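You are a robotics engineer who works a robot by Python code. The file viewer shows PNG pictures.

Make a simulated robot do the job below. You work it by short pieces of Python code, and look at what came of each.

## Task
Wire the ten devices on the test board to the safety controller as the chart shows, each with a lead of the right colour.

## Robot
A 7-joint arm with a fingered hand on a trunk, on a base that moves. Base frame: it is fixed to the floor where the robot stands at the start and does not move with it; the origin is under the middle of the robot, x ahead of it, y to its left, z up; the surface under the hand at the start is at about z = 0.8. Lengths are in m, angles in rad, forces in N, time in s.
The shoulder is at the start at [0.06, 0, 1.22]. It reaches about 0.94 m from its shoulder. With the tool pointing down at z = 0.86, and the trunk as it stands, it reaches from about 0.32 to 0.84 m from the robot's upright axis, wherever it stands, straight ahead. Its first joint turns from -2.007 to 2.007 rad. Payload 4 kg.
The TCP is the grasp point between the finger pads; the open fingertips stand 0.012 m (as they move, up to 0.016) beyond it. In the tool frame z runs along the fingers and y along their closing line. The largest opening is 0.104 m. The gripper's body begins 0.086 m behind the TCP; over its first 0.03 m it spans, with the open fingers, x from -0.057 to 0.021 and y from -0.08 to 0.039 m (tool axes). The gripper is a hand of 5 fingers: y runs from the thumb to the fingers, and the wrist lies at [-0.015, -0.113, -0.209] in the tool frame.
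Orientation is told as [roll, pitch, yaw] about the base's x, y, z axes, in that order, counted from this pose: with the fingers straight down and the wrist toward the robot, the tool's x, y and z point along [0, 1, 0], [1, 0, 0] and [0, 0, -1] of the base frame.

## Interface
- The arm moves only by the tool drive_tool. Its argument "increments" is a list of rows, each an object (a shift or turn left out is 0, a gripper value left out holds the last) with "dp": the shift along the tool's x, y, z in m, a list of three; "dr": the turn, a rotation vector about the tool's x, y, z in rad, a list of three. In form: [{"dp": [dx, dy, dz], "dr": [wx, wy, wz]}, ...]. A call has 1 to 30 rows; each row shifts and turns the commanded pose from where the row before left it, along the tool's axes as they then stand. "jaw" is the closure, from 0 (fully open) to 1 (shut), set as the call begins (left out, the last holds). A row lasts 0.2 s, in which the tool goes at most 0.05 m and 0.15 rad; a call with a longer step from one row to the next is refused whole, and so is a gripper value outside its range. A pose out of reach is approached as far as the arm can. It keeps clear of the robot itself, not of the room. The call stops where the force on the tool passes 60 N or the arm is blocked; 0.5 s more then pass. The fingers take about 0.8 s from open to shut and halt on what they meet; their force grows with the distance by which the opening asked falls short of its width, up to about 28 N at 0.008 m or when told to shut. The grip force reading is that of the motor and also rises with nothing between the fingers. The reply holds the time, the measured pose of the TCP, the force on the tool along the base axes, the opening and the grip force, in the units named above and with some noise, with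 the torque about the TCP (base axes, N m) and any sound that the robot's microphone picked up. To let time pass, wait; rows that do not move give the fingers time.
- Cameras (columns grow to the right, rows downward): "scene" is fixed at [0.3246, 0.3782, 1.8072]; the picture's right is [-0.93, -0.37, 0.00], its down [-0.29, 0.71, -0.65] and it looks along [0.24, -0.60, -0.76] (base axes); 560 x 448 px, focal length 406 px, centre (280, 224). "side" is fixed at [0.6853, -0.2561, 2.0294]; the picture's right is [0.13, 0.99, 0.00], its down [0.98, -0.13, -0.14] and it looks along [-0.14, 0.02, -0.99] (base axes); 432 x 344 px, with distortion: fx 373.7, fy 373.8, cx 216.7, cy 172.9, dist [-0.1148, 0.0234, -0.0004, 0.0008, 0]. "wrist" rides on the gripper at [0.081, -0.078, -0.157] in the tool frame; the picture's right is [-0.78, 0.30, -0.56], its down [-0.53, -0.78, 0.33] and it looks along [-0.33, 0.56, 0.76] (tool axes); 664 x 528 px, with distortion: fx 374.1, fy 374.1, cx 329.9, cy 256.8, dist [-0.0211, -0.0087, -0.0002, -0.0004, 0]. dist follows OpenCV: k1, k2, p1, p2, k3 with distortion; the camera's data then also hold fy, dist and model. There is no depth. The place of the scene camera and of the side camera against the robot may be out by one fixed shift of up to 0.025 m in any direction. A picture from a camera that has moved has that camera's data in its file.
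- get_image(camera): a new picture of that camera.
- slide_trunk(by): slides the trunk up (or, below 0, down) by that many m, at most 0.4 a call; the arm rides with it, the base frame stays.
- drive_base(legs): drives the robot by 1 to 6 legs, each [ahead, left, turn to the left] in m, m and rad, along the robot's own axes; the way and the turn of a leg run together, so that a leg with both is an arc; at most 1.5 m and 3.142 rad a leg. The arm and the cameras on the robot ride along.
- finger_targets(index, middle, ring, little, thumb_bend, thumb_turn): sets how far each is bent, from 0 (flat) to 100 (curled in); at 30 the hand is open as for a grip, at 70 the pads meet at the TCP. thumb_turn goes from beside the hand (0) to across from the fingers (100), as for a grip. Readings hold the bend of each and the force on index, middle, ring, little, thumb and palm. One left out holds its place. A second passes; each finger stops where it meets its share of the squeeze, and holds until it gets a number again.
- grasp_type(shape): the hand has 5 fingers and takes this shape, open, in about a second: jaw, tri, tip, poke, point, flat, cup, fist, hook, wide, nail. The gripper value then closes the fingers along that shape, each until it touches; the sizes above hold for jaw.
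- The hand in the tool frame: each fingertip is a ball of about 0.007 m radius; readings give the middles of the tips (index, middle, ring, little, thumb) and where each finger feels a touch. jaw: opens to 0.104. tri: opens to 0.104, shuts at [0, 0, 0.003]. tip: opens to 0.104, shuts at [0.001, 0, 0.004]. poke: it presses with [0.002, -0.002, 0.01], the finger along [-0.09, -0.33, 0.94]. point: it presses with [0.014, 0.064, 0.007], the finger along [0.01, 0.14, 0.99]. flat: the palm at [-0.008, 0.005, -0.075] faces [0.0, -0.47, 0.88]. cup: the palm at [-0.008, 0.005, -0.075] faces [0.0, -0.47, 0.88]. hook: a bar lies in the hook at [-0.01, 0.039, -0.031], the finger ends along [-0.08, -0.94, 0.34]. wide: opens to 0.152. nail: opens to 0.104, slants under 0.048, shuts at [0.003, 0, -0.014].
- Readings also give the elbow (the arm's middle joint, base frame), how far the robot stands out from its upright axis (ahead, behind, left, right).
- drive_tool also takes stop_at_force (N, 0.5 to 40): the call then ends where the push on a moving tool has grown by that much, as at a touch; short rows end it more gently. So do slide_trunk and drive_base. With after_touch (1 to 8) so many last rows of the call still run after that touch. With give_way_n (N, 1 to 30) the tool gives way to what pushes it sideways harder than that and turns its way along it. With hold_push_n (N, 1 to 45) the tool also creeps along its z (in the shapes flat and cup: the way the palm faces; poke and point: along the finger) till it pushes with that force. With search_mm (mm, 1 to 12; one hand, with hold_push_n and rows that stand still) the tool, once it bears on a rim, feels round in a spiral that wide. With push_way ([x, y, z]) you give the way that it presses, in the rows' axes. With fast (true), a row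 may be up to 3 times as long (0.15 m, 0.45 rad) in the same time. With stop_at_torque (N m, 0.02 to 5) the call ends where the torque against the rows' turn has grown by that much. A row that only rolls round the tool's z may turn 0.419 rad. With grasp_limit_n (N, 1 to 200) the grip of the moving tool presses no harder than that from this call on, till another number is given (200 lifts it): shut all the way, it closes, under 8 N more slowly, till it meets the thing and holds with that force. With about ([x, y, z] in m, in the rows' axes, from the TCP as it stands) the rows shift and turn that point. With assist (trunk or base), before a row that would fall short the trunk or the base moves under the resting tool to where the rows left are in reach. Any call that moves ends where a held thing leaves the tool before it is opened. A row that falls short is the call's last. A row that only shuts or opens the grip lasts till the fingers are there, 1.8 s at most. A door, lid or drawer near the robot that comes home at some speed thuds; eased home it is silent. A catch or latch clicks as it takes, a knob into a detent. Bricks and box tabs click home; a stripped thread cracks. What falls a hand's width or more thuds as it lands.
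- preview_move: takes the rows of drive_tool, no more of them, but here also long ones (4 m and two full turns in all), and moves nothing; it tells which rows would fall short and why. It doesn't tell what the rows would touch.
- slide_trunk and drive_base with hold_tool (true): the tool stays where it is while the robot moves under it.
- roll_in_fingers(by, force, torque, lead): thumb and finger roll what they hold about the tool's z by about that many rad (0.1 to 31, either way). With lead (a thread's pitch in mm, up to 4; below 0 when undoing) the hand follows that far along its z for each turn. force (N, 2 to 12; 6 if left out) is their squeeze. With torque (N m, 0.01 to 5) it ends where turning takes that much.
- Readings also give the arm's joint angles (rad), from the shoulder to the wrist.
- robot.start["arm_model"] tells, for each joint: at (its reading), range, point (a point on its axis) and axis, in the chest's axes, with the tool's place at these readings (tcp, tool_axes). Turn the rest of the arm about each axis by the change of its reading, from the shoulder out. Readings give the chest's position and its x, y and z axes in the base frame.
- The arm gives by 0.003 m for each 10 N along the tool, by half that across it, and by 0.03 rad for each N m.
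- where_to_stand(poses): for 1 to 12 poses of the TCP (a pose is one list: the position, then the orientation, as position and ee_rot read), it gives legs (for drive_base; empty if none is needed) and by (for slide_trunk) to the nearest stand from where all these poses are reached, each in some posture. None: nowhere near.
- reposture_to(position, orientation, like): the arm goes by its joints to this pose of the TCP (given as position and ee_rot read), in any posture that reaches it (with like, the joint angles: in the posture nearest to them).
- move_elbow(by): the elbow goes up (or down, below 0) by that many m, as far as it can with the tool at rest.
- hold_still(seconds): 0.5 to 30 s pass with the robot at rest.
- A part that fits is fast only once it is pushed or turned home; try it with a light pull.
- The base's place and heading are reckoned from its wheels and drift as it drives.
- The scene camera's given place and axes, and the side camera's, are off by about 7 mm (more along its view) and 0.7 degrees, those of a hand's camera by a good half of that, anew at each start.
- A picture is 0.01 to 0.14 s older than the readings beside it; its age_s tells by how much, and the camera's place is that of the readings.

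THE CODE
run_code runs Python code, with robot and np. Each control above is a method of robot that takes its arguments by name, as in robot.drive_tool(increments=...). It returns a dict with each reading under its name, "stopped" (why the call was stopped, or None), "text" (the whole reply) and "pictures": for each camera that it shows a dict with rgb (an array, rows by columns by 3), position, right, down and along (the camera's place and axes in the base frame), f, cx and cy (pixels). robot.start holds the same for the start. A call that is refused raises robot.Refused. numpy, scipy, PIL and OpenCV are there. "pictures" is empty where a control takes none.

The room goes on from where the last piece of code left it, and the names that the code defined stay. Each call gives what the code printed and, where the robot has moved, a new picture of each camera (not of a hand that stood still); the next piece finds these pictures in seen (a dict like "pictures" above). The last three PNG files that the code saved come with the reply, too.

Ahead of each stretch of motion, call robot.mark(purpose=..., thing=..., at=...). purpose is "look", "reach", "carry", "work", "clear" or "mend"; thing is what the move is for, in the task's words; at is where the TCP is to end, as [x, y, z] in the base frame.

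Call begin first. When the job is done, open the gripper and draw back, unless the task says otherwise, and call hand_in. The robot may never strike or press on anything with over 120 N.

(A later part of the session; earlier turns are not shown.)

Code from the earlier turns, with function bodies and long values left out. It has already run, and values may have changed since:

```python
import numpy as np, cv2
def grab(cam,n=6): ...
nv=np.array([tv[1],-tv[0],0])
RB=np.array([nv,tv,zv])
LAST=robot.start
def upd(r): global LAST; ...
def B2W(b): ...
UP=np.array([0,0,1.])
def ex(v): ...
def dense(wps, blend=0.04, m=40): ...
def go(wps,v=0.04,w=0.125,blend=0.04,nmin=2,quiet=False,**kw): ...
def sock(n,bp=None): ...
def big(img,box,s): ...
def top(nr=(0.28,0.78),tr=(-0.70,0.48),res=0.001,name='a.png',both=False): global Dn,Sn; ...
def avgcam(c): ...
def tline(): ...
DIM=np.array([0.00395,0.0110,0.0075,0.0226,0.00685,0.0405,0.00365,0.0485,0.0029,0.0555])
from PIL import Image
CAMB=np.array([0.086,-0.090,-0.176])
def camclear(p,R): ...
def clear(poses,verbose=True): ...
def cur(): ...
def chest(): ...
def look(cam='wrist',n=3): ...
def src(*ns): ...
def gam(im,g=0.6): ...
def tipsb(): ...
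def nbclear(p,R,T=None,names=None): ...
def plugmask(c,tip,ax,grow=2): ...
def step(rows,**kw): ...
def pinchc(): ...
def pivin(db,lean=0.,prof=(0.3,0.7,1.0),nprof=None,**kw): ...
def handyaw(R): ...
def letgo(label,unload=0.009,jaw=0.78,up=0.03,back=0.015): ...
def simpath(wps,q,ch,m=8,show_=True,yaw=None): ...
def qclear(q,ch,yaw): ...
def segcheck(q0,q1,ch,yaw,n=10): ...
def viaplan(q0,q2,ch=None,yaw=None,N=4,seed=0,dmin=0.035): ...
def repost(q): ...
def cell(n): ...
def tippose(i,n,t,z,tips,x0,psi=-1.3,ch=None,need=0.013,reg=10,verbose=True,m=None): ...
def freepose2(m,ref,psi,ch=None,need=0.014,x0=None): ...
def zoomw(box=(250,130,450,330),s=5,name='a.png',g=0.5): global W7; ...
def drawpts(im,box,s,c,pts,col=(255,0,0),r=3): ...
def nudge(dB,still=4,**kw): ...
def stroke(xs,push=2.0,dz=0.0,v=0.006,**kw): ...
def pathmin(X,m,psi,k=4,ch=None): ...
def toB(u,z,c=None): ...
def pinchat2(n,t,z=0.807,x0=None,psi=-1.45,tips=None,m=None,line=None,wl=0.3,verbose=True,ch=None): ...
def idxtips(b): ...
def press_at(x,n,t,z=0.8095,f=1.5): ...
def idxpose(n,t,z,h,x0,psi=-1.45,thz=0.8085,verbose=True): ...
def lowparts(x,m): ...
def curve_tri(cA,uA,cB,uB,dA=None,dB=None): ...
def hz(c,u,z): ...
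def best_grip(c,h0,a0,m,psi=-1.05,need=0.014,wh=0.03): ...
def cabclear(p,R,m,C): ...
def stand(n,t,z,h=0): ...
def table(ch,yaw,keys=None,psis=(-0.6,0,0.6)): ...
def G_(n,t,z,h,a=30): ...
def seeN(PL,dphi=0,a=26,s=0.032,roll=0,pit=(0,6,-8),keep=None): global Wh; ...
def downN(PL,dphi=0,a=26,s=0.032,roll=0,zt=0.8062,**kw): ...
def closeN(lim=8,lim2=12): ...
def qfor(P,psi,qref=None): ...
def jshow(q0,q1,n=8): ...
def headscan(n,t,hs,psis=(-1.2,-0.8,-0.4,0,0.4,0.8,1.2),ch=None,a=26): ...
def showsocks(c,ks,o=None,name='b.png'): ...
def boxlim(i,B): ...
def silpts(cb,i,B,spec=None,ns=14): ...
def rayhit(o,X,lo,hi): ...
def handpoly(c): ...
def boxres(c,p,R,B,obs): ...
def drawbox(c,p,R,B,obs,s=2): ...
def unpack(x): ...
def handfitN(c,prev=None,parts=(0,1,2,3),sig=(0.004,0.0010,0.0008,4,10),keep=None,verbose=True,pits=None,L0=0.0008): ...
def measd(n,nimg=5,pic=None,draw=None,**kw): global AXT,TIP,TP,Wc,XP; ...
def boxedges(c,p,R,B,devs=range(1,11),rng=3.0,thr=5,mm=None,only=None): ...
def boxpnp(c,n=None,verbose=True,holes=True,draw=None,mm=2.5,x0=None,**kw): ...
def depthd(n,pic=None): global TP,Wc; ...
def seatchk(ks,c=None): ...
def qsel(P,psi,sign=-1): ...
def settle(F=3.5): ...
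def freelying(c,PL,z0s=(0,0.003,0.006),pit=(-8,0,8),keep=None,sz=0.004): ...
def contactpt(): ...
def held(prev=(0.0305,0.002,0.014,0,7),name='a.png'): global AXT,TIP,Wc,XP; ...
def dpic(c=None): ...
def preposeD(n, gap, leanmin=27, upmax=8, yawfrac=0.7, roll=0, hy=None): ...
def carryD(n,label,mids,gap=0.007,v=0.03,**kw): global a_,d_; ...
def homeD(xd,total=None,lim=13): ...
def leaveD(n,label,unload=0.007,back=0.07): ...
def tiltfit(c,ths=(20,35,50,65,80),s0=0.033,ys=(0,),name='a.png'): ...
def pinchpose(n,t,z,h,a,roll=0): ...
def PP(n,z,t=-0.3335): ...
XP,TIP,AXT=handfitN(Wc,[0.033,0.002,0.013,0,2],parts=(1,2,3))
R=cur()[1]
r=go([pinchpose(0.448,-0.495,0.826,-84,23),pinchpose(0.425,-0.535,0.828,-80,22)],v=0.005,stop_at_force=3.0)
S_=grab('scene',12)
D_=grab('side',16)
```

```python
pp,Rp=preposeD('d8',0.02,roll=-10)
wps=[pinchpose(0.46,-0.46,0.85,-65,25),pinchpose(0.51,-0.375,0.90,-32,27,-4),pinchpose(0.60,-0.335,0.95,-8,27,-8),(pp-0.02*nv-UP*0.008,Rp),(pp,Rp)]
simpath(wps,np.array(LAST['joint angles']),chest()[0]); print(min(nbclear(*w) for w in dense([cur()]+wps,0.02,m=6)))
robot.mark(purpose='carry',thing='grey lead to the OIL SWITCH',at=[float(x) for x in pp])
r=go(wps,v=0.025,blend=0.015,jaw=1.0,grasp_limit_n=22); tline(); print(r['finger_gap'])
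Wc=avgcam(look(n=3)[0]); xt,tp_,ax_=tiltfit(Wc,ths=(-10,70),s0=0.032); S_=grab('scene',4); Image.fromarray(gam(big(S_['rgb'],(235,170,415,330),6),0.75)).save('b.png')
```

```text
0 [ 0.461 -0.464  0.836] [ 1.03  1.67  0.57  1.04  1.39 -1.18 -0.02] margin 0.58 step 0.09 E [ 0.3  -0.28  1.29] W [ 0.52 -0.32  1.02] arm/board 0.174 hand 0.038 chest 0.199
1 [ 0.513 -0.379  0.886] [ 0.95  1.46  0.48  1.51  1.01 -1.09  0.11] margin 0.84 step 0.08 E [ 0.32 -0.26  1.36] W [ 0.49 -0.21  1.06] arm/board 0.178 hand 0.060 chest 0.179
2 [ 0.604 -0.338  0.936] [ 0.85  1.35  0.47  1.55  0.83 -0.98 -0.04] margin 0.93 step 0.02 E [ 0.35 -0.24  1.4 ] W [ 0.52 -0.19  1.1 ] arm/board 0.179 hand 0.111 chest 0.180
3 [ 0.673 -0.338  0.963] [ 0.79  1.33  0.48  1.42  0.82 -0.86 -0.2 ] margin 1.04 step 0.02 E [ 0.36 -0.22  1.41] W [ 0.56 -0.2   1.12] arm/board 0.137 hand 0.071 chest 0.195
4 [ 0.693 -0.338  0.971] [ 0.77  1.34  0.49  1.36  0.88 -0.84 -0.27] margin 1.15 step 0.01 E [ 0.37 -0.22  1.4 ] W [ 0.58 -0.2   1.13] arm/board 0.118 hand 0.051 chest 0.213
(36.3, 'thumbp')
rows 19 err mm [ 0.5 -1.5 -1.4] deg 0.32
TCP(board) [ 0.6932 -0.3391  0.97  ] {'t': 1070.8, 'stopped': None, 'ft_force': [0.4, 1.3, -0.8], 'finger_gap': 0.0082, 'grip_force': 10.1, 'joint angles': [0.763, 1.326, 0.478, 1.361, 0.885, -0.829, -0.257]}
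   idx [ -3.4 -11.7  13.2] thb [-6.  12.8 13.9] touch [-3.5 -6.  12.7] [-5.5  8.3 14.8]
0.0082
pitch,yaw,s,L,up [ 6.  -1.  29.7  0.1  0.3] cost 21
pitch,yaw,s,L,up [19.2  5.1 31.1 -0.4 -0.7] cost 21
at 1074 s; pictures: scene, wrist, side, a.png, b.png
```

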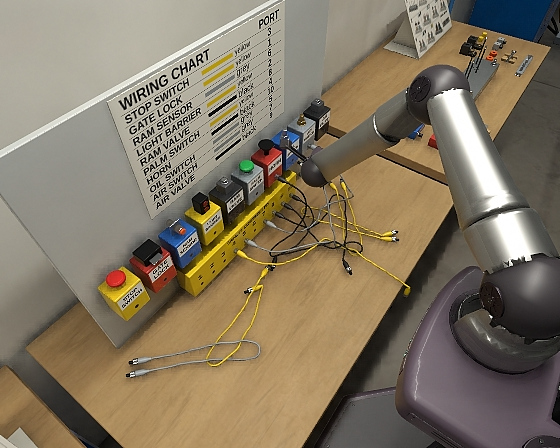

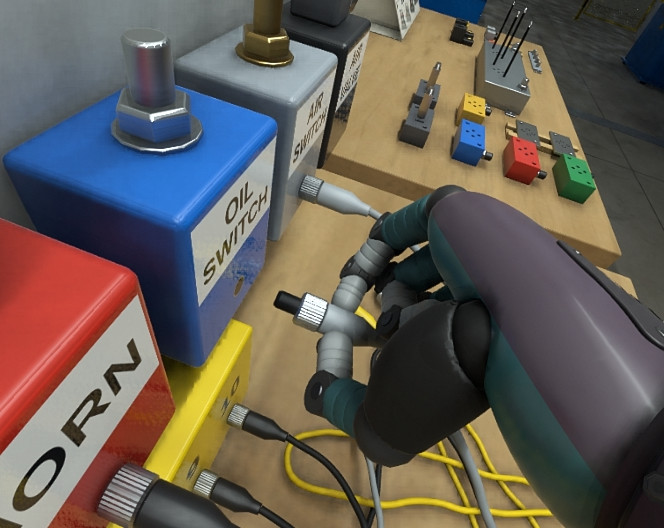

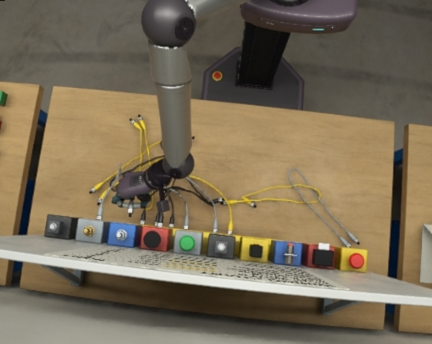

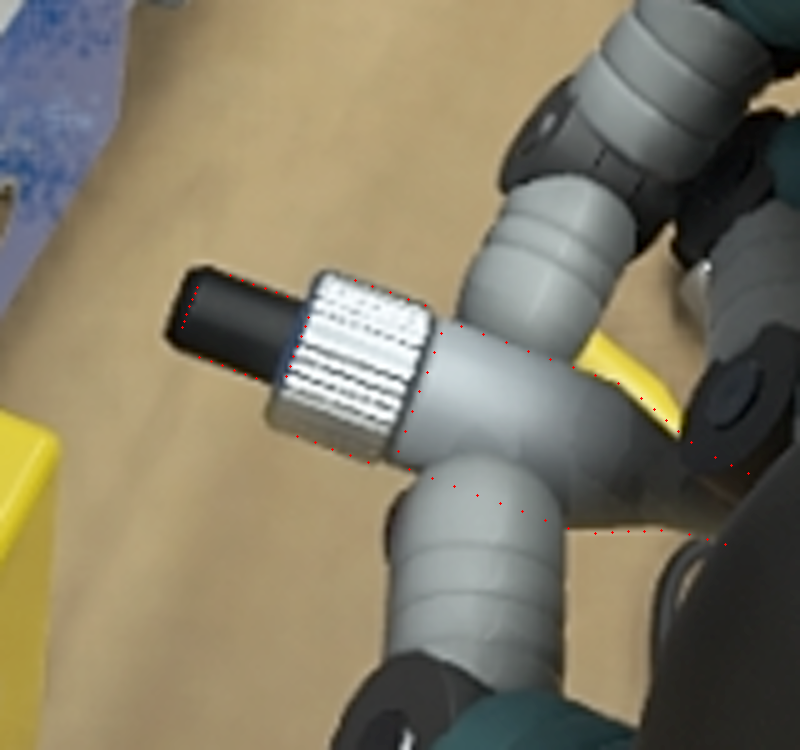

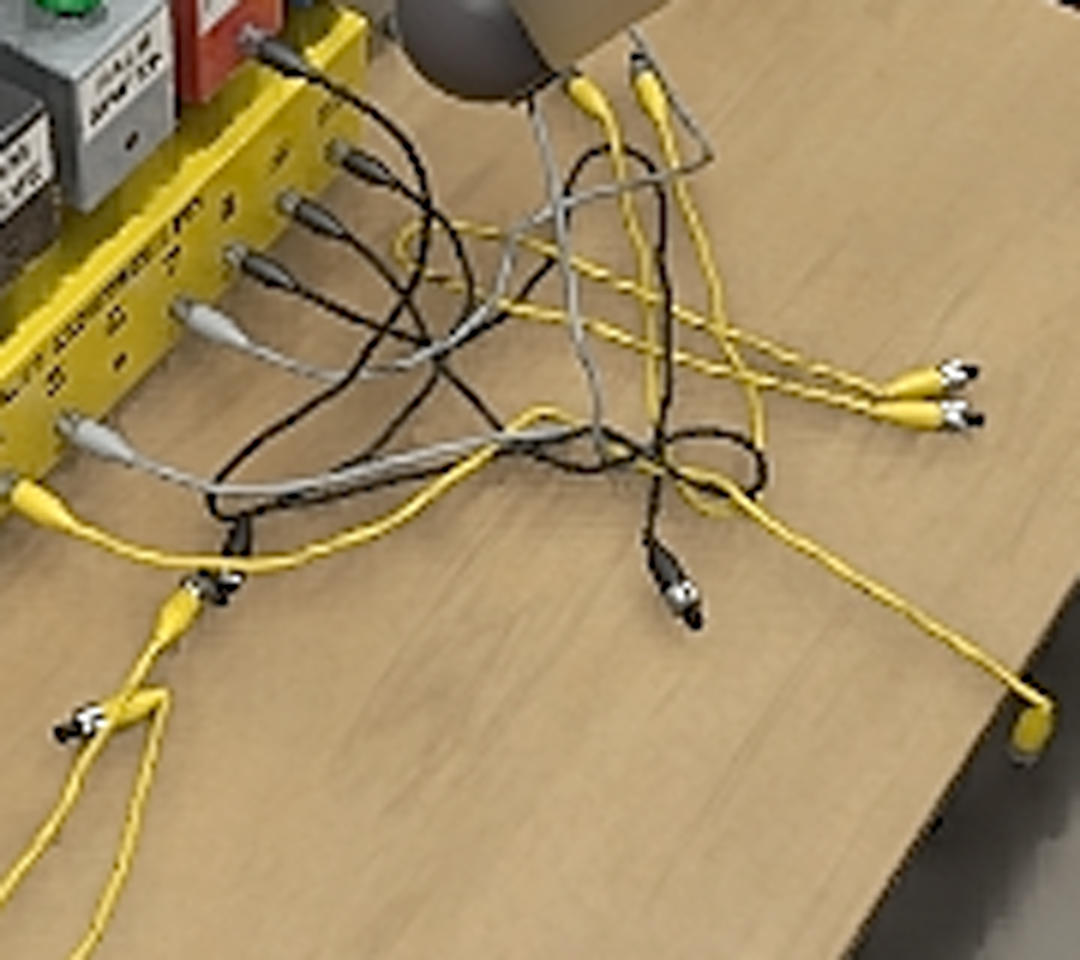

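```python
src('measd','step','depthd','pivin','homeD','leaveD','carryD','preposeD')
XP=np.array([0.031,0.002,0.0145,1,14])
print(measd('d8'))
```

```text
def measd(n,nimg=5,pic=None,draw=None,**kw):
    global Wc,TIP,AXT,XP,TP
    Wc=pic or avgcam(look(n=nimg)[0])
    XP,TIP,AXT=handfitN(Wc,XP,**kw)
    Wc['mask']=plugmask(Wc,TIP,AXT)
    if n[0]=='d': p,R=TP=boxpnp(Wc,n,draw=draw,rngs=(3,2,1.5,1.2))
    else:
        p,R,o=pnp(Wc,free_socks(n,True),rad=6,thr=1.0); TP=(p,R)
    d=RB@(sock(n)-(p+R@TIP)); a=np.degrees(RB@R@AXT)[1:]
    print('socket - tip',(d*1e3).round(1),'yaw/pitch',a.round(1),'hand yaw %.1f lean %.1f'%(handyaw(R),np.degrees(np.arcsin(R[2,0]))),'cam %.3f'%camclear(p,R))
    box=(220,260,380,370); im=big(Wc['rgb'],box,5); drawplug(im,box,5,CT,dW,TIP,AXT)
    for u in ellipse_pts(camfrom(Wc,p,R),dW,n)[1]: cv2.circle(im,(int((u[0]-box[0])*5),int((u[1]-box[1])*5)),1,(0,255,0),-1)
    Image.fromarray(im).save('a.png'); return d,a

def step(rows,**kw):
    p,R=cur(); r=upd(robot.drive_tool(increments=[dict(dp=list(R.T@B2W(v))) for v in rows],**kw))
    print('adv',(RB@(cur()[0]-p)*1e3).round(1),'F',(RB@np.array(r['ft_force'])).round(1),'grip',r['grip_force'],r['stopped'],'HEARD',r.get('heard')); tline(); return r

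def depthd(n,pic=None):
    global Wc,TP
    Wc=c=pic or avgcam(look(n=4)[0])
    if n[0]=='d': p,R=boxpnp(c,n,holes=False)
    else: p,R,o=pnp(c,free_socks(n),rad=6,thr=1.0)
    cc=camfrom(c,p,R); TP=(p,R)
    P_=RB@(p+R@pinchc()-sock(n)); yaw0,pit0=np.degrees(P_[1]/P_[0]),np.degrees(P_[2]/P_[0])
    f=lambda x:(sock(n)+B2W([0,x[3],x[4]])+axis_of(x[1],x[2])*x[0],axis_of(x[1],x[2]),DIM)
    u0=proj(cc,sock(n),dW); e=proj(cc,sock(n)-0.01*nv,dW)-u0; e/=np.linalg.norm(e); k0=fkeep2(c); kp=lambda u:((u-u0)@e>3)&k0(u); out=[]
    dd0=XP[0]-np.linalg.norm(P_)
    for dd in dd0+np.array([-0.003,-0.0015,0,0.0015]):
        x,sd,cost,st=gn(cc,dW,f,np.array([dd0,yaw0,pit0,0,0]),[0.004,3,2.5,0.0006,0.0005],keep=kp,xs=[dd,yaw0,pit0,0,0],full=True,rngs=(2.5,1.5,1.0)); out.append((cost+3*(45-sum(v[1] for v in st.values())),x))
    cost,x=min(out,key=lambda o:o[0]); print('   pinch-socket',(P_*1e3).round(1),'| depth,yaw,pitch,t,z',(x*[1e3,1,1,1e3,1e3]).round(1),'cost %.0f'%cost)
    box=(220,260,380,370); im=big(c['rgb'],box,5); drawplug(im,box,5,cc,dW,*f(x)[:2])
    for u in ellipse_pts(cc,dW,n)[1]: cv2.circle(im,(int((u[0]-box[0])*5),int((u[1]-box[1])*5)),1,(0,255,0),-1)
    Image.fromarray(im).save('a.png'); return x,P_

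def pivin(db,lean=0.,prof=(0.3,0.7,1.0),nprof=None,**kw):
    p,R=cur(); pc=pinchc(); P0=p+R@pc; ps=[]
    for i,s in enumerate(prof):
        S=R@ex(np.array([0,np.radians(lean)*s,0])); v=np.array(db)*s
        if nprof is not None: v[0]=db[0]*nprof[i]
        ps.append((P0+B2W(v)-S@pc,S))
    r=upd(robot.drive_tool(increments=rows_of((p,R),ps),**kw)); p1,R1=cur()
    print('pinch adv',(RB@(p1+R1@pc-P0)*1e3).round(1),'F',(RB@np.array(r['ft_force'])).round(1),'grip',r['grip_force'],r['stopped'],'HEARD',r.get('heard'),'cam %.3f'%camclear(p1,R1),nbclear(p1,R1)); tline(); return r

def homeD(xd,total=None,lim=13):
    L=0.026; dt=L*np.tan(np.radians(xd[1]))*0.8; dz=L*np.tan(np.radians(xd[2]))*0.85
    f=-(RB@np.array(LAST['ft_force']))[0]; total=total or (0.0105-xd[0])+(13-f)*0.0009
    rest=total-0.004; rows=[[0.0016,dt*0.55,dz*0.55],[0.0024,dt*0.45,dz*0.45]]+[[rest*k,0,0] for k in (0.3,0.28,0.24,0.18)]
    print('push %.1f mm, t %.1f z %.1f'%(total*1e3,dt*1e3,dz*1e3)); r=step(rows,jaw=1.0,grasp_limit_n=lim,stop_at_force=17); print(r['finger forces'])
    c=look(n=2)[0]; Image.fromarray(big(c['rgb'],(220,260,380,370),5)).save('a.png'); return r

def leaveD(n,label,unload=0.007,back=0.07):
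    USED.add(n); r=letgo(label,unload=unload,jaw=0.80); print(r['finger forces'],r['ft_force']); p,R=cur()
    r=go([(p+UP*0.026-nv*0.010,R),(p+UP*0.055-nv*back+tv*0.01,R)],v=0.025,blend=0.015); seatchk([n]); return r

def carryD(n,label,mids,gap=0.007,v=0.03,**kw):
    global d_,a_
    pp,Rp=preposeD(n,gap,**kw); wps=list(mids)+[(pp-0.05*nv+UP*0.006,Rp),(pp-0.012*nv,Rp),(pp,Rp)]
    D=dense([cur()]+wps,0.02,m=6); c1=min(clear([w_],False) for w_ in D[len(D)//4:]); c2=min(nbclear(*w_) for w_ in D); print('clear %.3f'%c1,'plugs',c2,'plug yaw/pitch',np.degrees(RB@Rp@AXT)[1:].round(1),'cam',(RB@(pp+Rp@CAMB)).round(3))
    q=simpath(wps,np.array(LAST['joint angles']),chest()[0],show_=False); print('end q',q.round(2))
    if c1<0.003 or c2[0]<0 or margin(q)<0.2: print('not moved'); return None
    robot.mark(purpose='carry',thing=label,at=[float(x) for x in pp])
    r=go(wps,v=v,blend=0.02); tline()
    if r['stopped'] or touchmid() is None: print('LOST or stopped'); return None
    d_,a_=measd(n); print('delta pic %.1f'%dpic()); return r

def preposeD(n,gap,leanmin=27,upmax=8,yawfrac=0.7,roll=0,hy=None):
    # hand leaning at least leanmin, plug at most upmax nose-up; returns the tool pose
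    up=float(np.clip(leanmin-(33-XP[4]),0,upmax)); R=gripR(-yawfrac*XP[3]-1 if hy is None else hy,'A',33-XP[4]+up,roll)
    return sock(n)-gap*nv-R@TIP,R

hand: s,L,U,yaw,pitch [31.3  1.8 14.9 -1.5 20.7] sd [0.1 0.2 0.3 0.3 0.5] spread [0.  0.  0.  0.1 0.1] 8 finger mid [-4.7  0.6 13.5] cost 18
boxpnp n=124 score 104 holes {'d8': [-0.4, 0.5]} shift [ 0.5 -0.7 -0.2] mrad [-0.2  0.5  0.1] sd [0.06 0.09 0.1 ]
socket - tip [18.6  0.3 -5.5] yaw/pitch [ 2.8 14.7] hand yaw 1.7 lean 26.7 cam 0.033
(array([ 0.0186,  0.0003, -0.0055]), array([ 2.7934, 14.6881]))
at 1078 s; pictures: a.png
```

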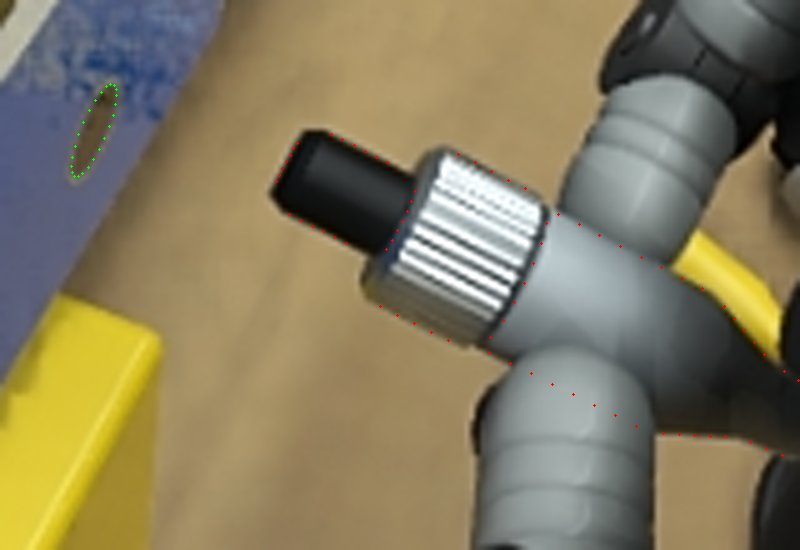

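```python
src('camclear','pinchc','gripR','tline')
p,R=cur(); pc=pinchc()
for dl in (0,-3,-5,-8):
    S=R@ex(np.array([0,np.radians(dl),0]))
    # final seated pose: pinch 21mm from socket on axis
    Pf=sock('d8')-nv*0.021
    print(dl,'lean',np.degrees(np.arcsin(S[2,0])).round(1),'cam',camclear(Pf-S@pc,S).round(4),'clear',clear([(Pf-S@pc,S)],False), (RB@(Pf-S@pc+S@CAMB)).round(3))
print(LAST['ft_force'])
```

```text
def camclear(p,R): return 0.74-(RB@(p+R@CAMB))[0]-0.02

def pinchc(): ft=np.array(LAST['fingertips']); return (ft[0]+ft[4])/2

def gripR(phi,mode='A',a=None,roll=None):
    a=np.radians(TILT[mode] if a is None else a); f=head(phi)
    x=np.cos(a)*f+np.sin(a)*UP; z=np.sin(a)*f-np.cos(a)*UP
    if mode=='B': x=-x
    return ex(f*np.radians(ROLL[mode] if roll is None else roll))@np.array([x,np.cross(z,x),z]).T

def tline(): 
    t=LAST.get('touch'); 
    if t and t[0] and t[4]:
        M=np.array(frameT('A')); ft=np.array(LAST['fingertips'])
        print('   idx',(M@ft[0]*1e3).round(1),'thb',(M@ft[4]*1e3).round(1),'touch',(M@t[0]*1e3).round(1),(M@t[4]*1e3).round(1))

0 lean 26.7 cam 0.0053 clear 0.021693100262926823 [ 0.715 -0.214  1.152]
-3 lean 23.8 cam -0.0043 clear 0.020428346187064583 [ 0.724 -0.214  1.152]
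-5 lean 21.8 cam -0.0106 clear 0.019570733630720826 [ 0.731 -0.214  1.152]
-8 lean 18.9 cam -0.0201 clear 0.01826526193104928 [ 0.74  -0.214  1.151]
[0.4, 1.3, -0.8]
at 1078 s; pictures: none, as the robot has not moved
```

```python
robot.mark(purpose='work',thing='grey lead plug into OIL SWITCH',at=[float(x) for x in cur()[0]+B2W([0.0155,0,-0.006])])
step([[0.006,0.0001,-0.003],[0.006,0.0001,-0.002],[0.0035,0.0001,-0.0008]])
d_,a_=measd('d8',nimg=4)
```

```text
adv [14.8  0.6 -3.9] F [ 0.1  0.3 -0.2] grip 9.5 None HEARD None
   idx [ -3.4 -11.7  13.2] thb [-4.7 12.2 14.4] touch [-4.1 -7.  12.4] [-4.9  7.7 15.1]
hand: s,L,U,yaw,pitch [30.5  1.9 15.6 -1.9 21.3] sd [0.1 0.2 0.4 0.3 0.6] spread [0.  0.  0.  0.  0.1] 4 finger mid [-4.1  0.3 13.8] cost 23
boxpnp n=123 score 106 holes {'d8': [-0.2, 0.3]} shift [ 0.3  0.4 -0.5] mrad [0.1 0.3 0.5] sd [0.05 0.11 0.09]
socket - tip [ 4.4 -0.6 -0.9] yaw/pitch [ 2.5 15.3] hand yaw 1.8 lean 26.6 cam 0.018
at 1079 s; pictures: scene, wrist, side, a.png
```

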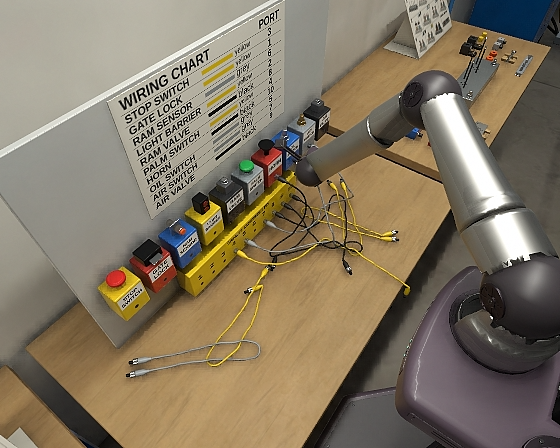

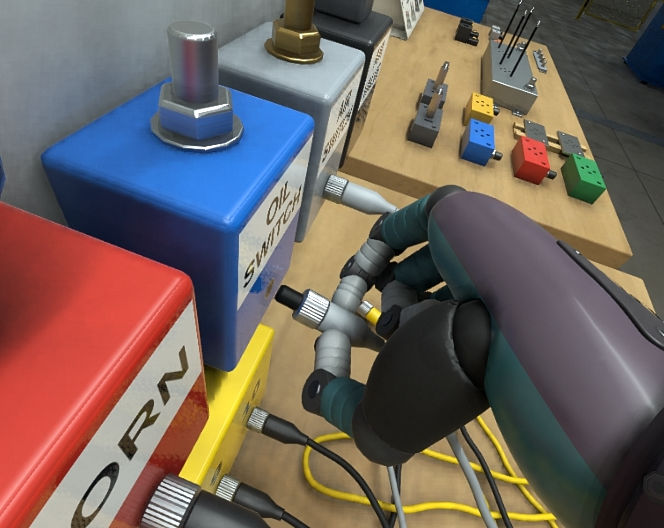

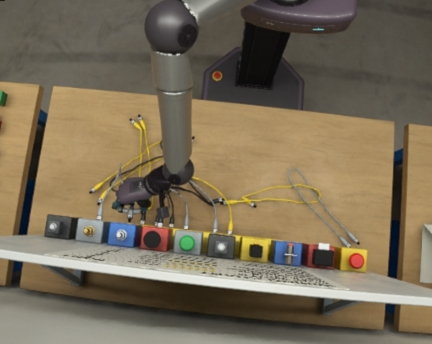

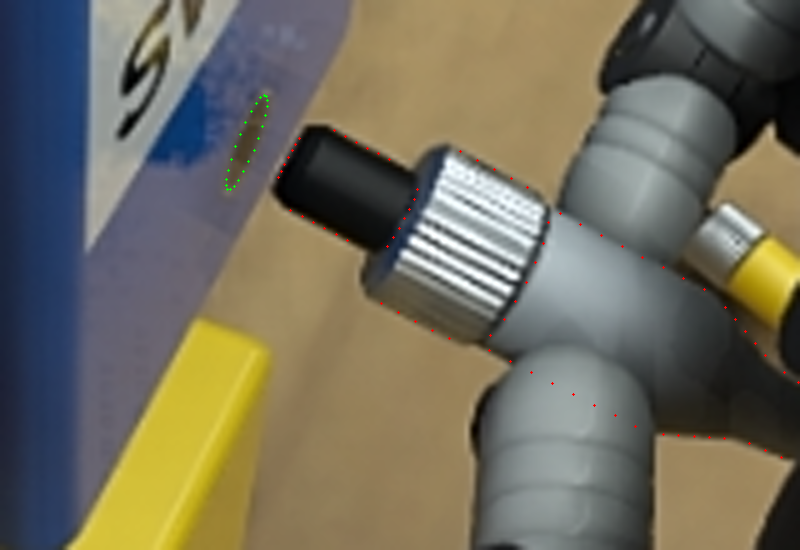

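```python
pivin([0.0028,-0.0004,0.0006],lean=-4,prof=(0.35,0.75,1.0,1.0),nprof=(0.15,0.4,0.7,1.0))
d_,a_=measd('d8',nimg=4)
```

```text
pinch adv [ 4.   1.5 -0. ] F [ 0.7 -0.1 -1.2] grip 9.6 None HEARD None cam 0.002 (29.5, 'thumbp')
   idx [ -3.4 -11.7  13.2] thb [-5.3 13.5 15.4] touch [-4.3 -7.6 13.3] [-6.5  8.  14.4]
hand: s,L,U,yaw,pitch [30.3  1.1 14.4 -1.  22.3] sd [0.1 0.2 0.4 0.3 0.6] spread [0. 0. 0. 0. 0.] 3 finger mid [-4.4  0.9 14.3] cost 22
boxpnp n=113 score 94 holes {} shift [-0.3 -0.2  0.6] mrad [0.4 0.7 2.1] sd [0.05 0.14 0.09]
socket - tip [ 1.3 -0.2  0.8] yaw/pitch [ 3.  12.2] hand yaw 1.9 lean 22.6 cam 0.003
at 1081 s; pictures: scene, wrist, side, a.png
```

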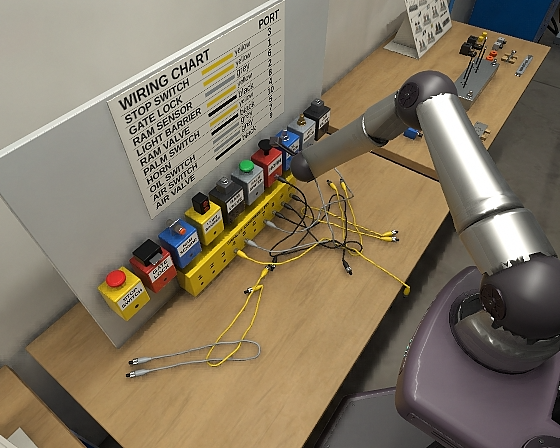

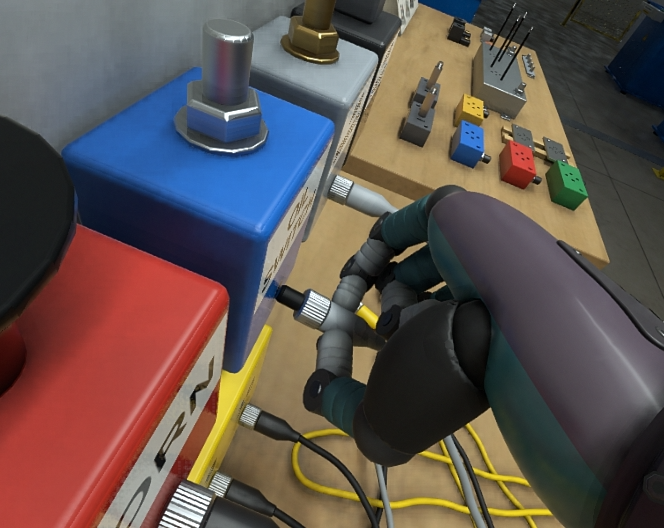

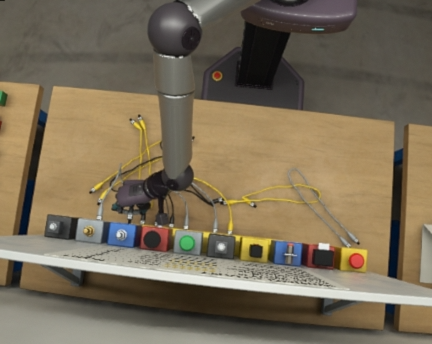

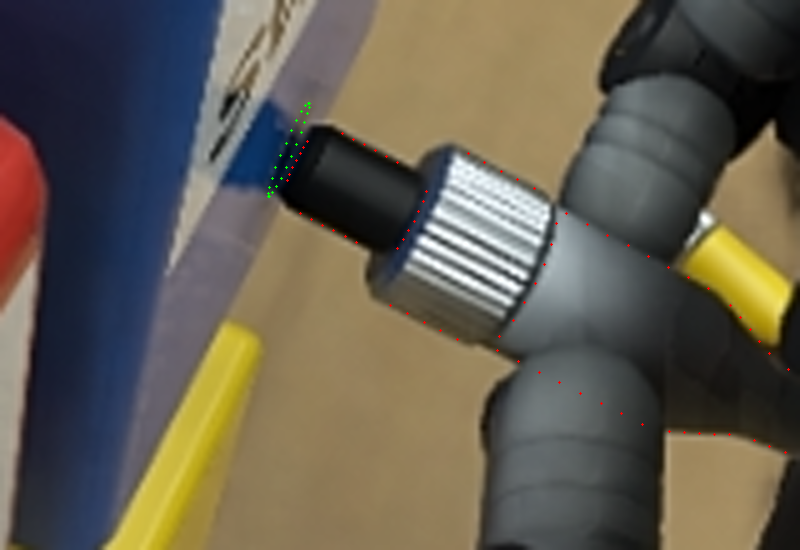

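```python
step([[0.0014,-0.0003,0.0005],[0.0018,-0.0001,0.0003]])
xd,P_=depthd('d8')
```

```text
adv [ 2.9 -1.5  0.8] F [-0.4  0.3 -1. ] grip 9.5 None HEARD None
   idx [ -3.4 -11.7  13.2] thb [-6.8 13.6 15.1] touch [-3.9 -6.7 13.1] [-5.5  7.8 13.7]
boxpnp n=112 score 91 holes {} shift [-0.3 -0.3  0.2] mrad [ 0.3 -0.3  0.7] sd [0.05 0.13 0.08]
   pinch-socket [-28.6  -2.6  -6.7] | depth,yaw,pitch,t,z [ 0.4  5.5 17.3 -0.2  0.9] cost 3
at 1085 s; pictures: scene, wrist, side, a.png
```

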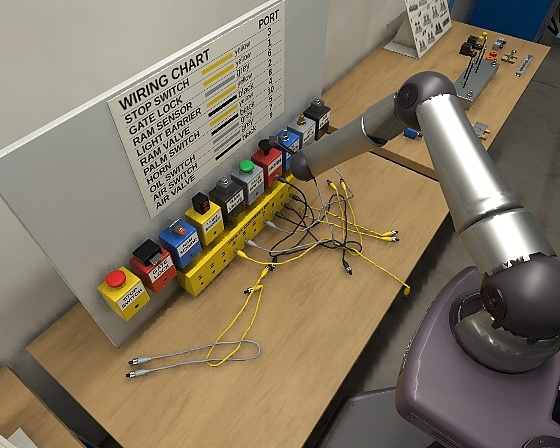

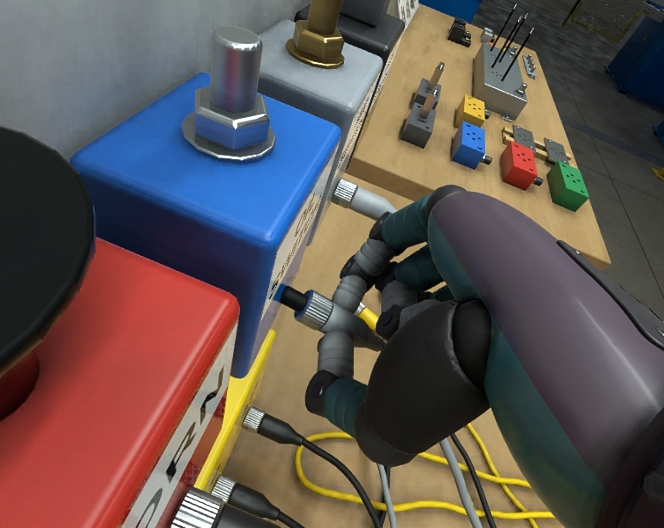

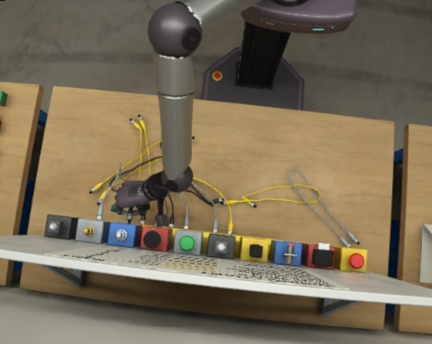

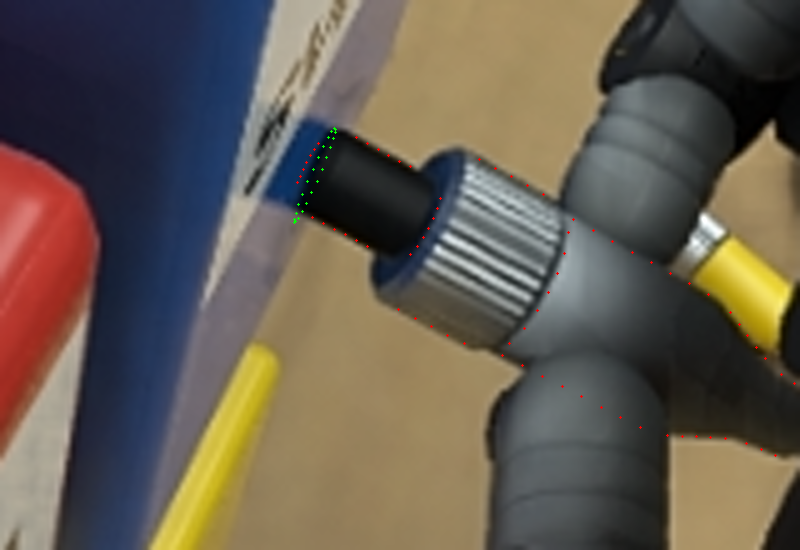

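```python
pivin([0.0055,0.0018,0.0062],lean=0,prof=(0.15,0.5,0.85,1.0),nprof=(0.3,0.52,0.76,1.0),jaw=1.0,grasp_limit_n=13)
xd,P_=depthd('d8')
```

```text
pinch adv [ 1.2 -0.4  3.7] F [-6.4 -0.9 -1.9] grip 13.3 None HEARD None cam -0.002 (31.0, 'thumbp')
   idx [ -3.9 -11.   13. ] thb [-5.  13.5 14.2] touch [-4.4 -5.9 13.4] [-4.9  8.  12.2]
boxpnp n=111 score 81 holes {} shift [0.2 0.2 0. ] mrad [-0.   0.2  0.3] sd [0.05 0.14 0.09]
   pinch-socket [-25.5  -1.3  -3.1] | depth,yaw,pitch,t,z [ 1.   1.4  9.6 -0.4  0.6] cost 41
at 1090 s; pictures: scene, wrist, side, a.png
```

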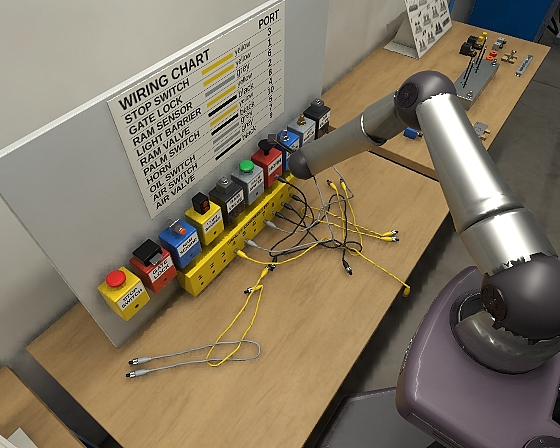

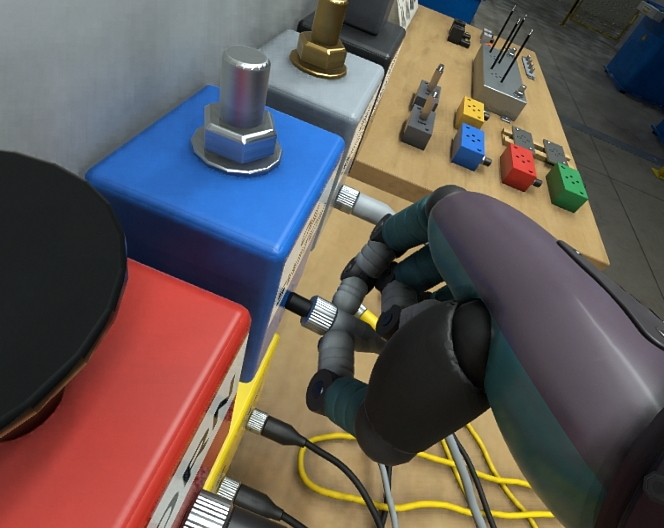

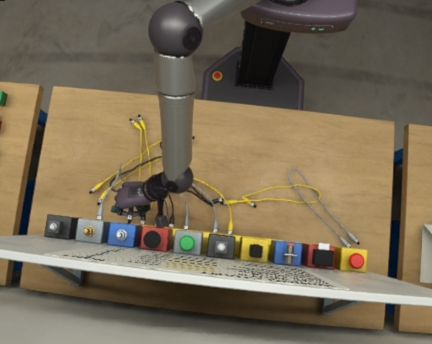

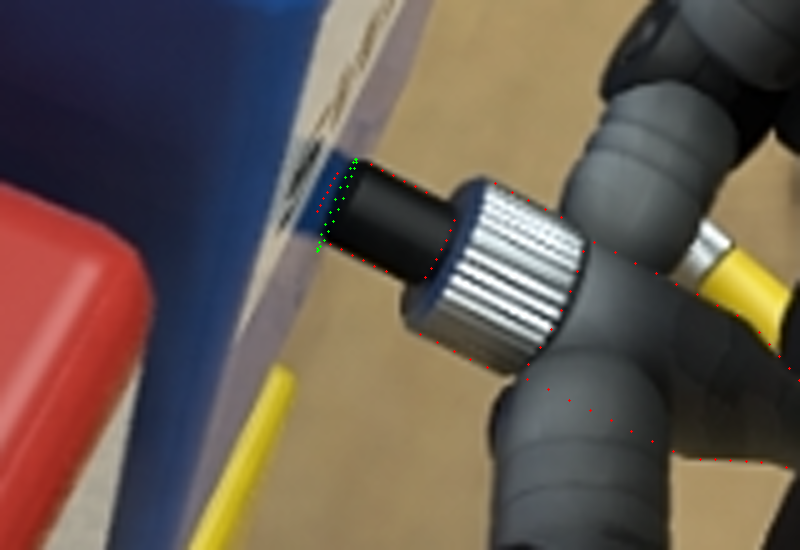

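```python
XP[0]=0.027
step([[-0.0003,0.0004,0.002],[0.0,0.0003,0.0018]])
xd,P_=depthd('d8')
```

```text
adv [0.3 2.  3.8] F [-7.5 -1.3 -3.5] grip 12.7 None HEARD None
   idx [-5.5 -9.5 12.4] thb [-6.4 13.3 14.2] touch [-4.4 -6.  13.4] [-4.5  8.1 11.9]
boxpnp n=111 score 77 holes {} shift [ 0.7 -0.2  0.1] mrad [-1.5  0.6  1.3] sd [0.05 0.14 0.1 ]
   pinch-socket [-26.9   0.2   0.2] | depth,yaw,pitch,t,z [ 0.4 -1.3  2.6 -0.8  0.3] cost 33
at 1091 s; pictures: scene, wrist, side, a.png
```

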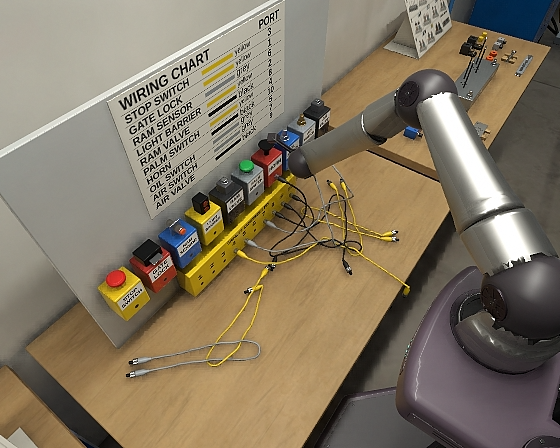

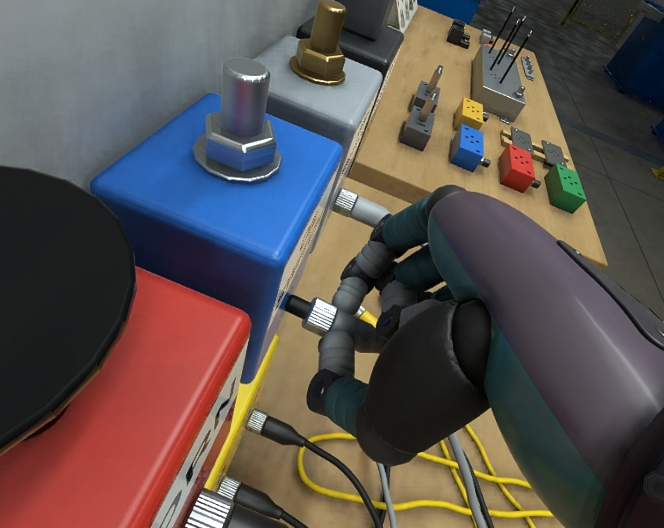

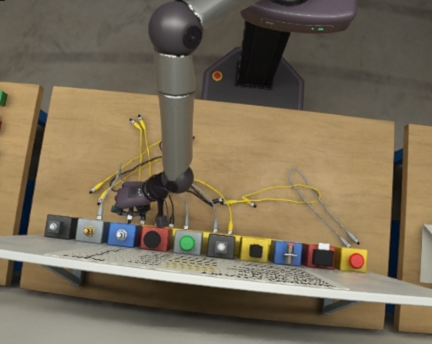

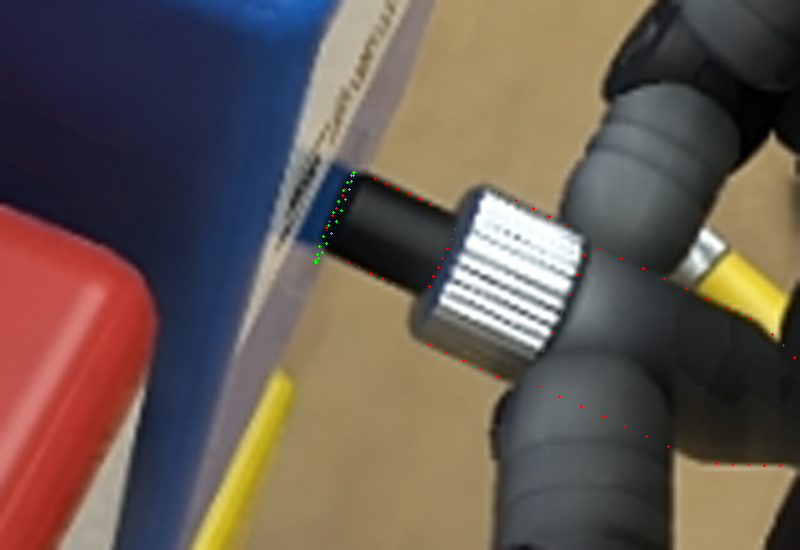

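```python
print(LAST['finger forces'],LAST['touch'],LAST['ft_force'],LAST.get('ft_torque'))
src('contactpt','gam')
c=avgcam(look(n=8)[0])
box=(265,278,325,330)
im=big(gam(c['rgb']),box,13)
Image.fromarray(im).save('a.png')
p,R=cur(); print('cam',(RB@(p+R@CAMB)).round(3))
try: print(contactpt())
except Exception as e: print(e)
```

```text
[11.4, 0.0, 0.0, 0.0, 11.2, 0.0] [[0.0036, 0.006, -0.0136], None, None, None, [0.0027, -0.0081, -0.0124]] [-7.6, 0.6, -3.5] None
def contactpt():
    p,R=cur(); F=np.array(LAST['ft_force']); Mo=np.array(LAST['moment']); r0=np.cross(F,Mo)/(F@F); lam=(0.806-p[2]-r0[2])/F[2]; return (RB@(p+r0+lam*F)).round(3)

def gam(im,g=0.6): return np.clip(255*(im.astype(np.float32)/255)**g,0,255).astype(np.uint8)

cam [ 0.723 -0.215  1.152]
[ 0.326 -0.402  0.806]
at 1092 s; pictures: a.png
```

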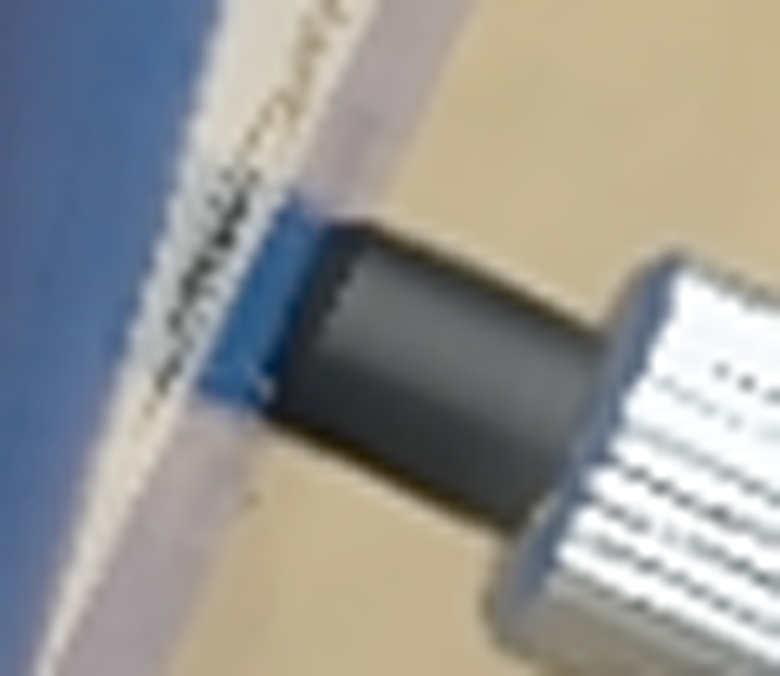

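```python
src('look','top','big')
cs=look(n=4)
print(type(cs),len(cs))
s=robot.get_image(camera='scene')['pictures']['scene']
Image.fromarray(big(s['rgb'],(230,140,420,310),5)).save('a.png')
print(LAST['moment'],LAST['ft_force'])
```

```text
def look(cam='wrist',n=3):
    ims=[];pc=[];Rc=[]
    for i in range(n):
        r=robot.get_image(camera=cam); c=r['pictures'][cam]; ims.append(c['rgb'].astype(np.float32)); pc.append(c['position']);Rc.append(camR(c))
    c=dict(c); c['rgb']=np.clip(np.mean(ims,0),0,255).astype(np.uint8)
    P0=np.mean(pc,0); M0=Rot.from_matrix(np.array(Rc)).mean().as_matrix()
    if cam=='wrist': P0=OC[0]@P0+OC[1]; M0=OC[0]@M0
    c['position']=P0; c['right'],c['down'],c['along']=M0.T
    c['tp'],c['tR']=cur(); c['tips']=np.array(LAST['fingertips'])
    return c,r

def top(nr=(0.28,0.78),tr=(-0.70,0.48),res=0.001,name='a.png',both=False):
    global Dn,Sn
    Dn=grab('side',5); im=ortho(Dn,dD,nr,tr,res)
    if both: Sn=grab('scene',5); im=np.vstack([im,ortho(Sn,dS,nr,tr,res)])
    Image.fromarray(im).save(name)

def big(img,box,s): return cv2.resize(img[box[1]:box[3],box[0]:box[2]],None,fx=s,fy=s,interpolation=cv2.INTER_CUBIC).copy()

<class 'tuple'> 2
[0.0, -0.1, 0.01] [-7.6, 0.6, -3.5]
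at 1092 s; pictures: a.png
```

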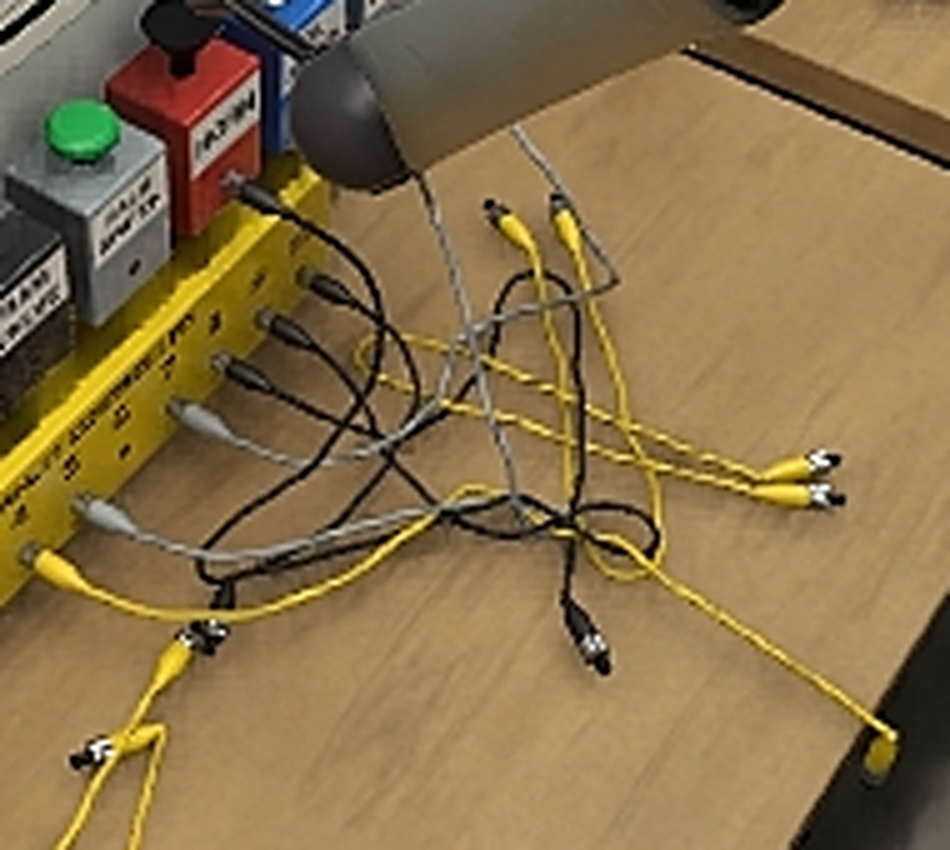

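```python
r=upd(robot.hold_still(seconds=0.6)); print((RB@np.array(r['ft_force'])).round(2),r['moment'],r['finger forces'],r['touch']); tline()
print(DIM)
p,R=cur(); F=RB@np.array(r['ft_force']); Mo=RB@np.array(r['moment']); pc=RB@(R@pinchc())
print('moment about pinch',Mo-np.cross(pc,F))
```

```text
[-7.54 -1.17 -3.4 ] [0.03, -0.07, -0.01] [11.3, 0.1, 0.0, 0.0, 10.6, 0.0] [[0.0042, 0.0063, -0.0128], None, None, None, [0.0023, -0.0076, -0.0141]]
   idx [-5.5 -9.5 12.4] thb [-6.3 13.  13.2] touch [-3.4 -6.3 13. ] [-5.8  7.6 13.1]
[0.004  0.0109 0.0076 0.0226 0.007  0.0408 0.0038 0.0488 0.0032 0.0555]
moment about pinch [ 0.044   0.0511 -0.0438]
at 1092 s; pictures: scene, wrist, side
```

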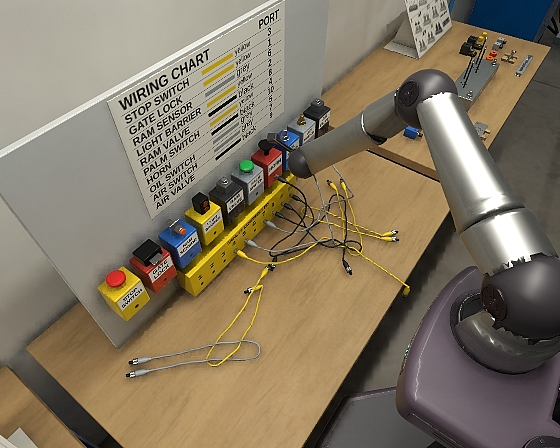

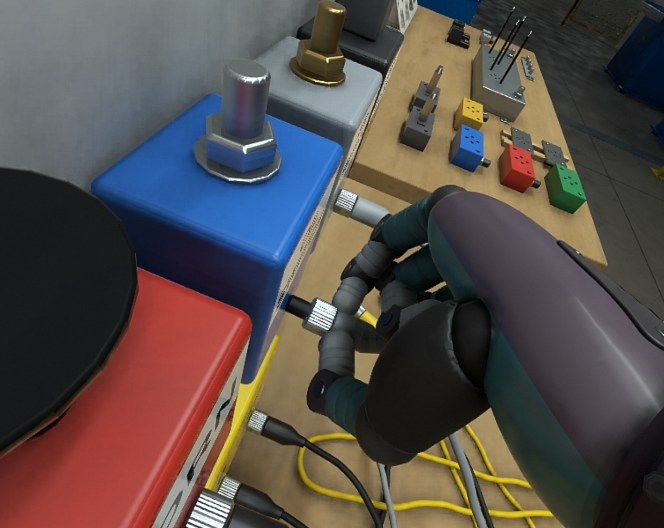

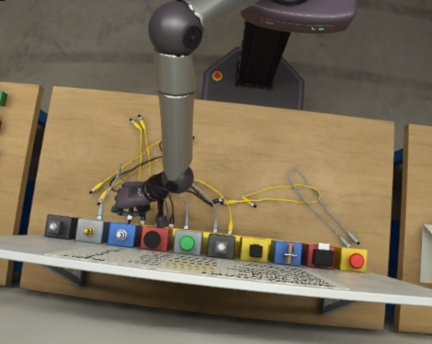

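```python
step([[0,0,-0.0012],[0.0,0.0,-0.0010]])
xd,P_=depthd('d8')
```

```text
adv [ 0.7 -1.2 -2.7] F [-6.3 -0.7 -1.9] grip 13.1 None HEARD None
   idx [-5.5 -9.5 12.4] thb [-6.4 13.1 13.4] touch [-3.9 -5.6 12.8] [-6.8  8.3 10.8]
boxpnp n=108 score 82 holes {} shift [ 0.5 -0.1  0.8] mrad [-0.3  0.6  0.3] sd [0.05 0.16 0.09]
   pinch-socket [-26.2  -0.5  -2. ] | depth,yaw,pitch,t,z [ 0.3  1.6  8.8 -0.3  0.8] cost 35
at 1094 s; pictures: scene, wrist, side, a.png
```

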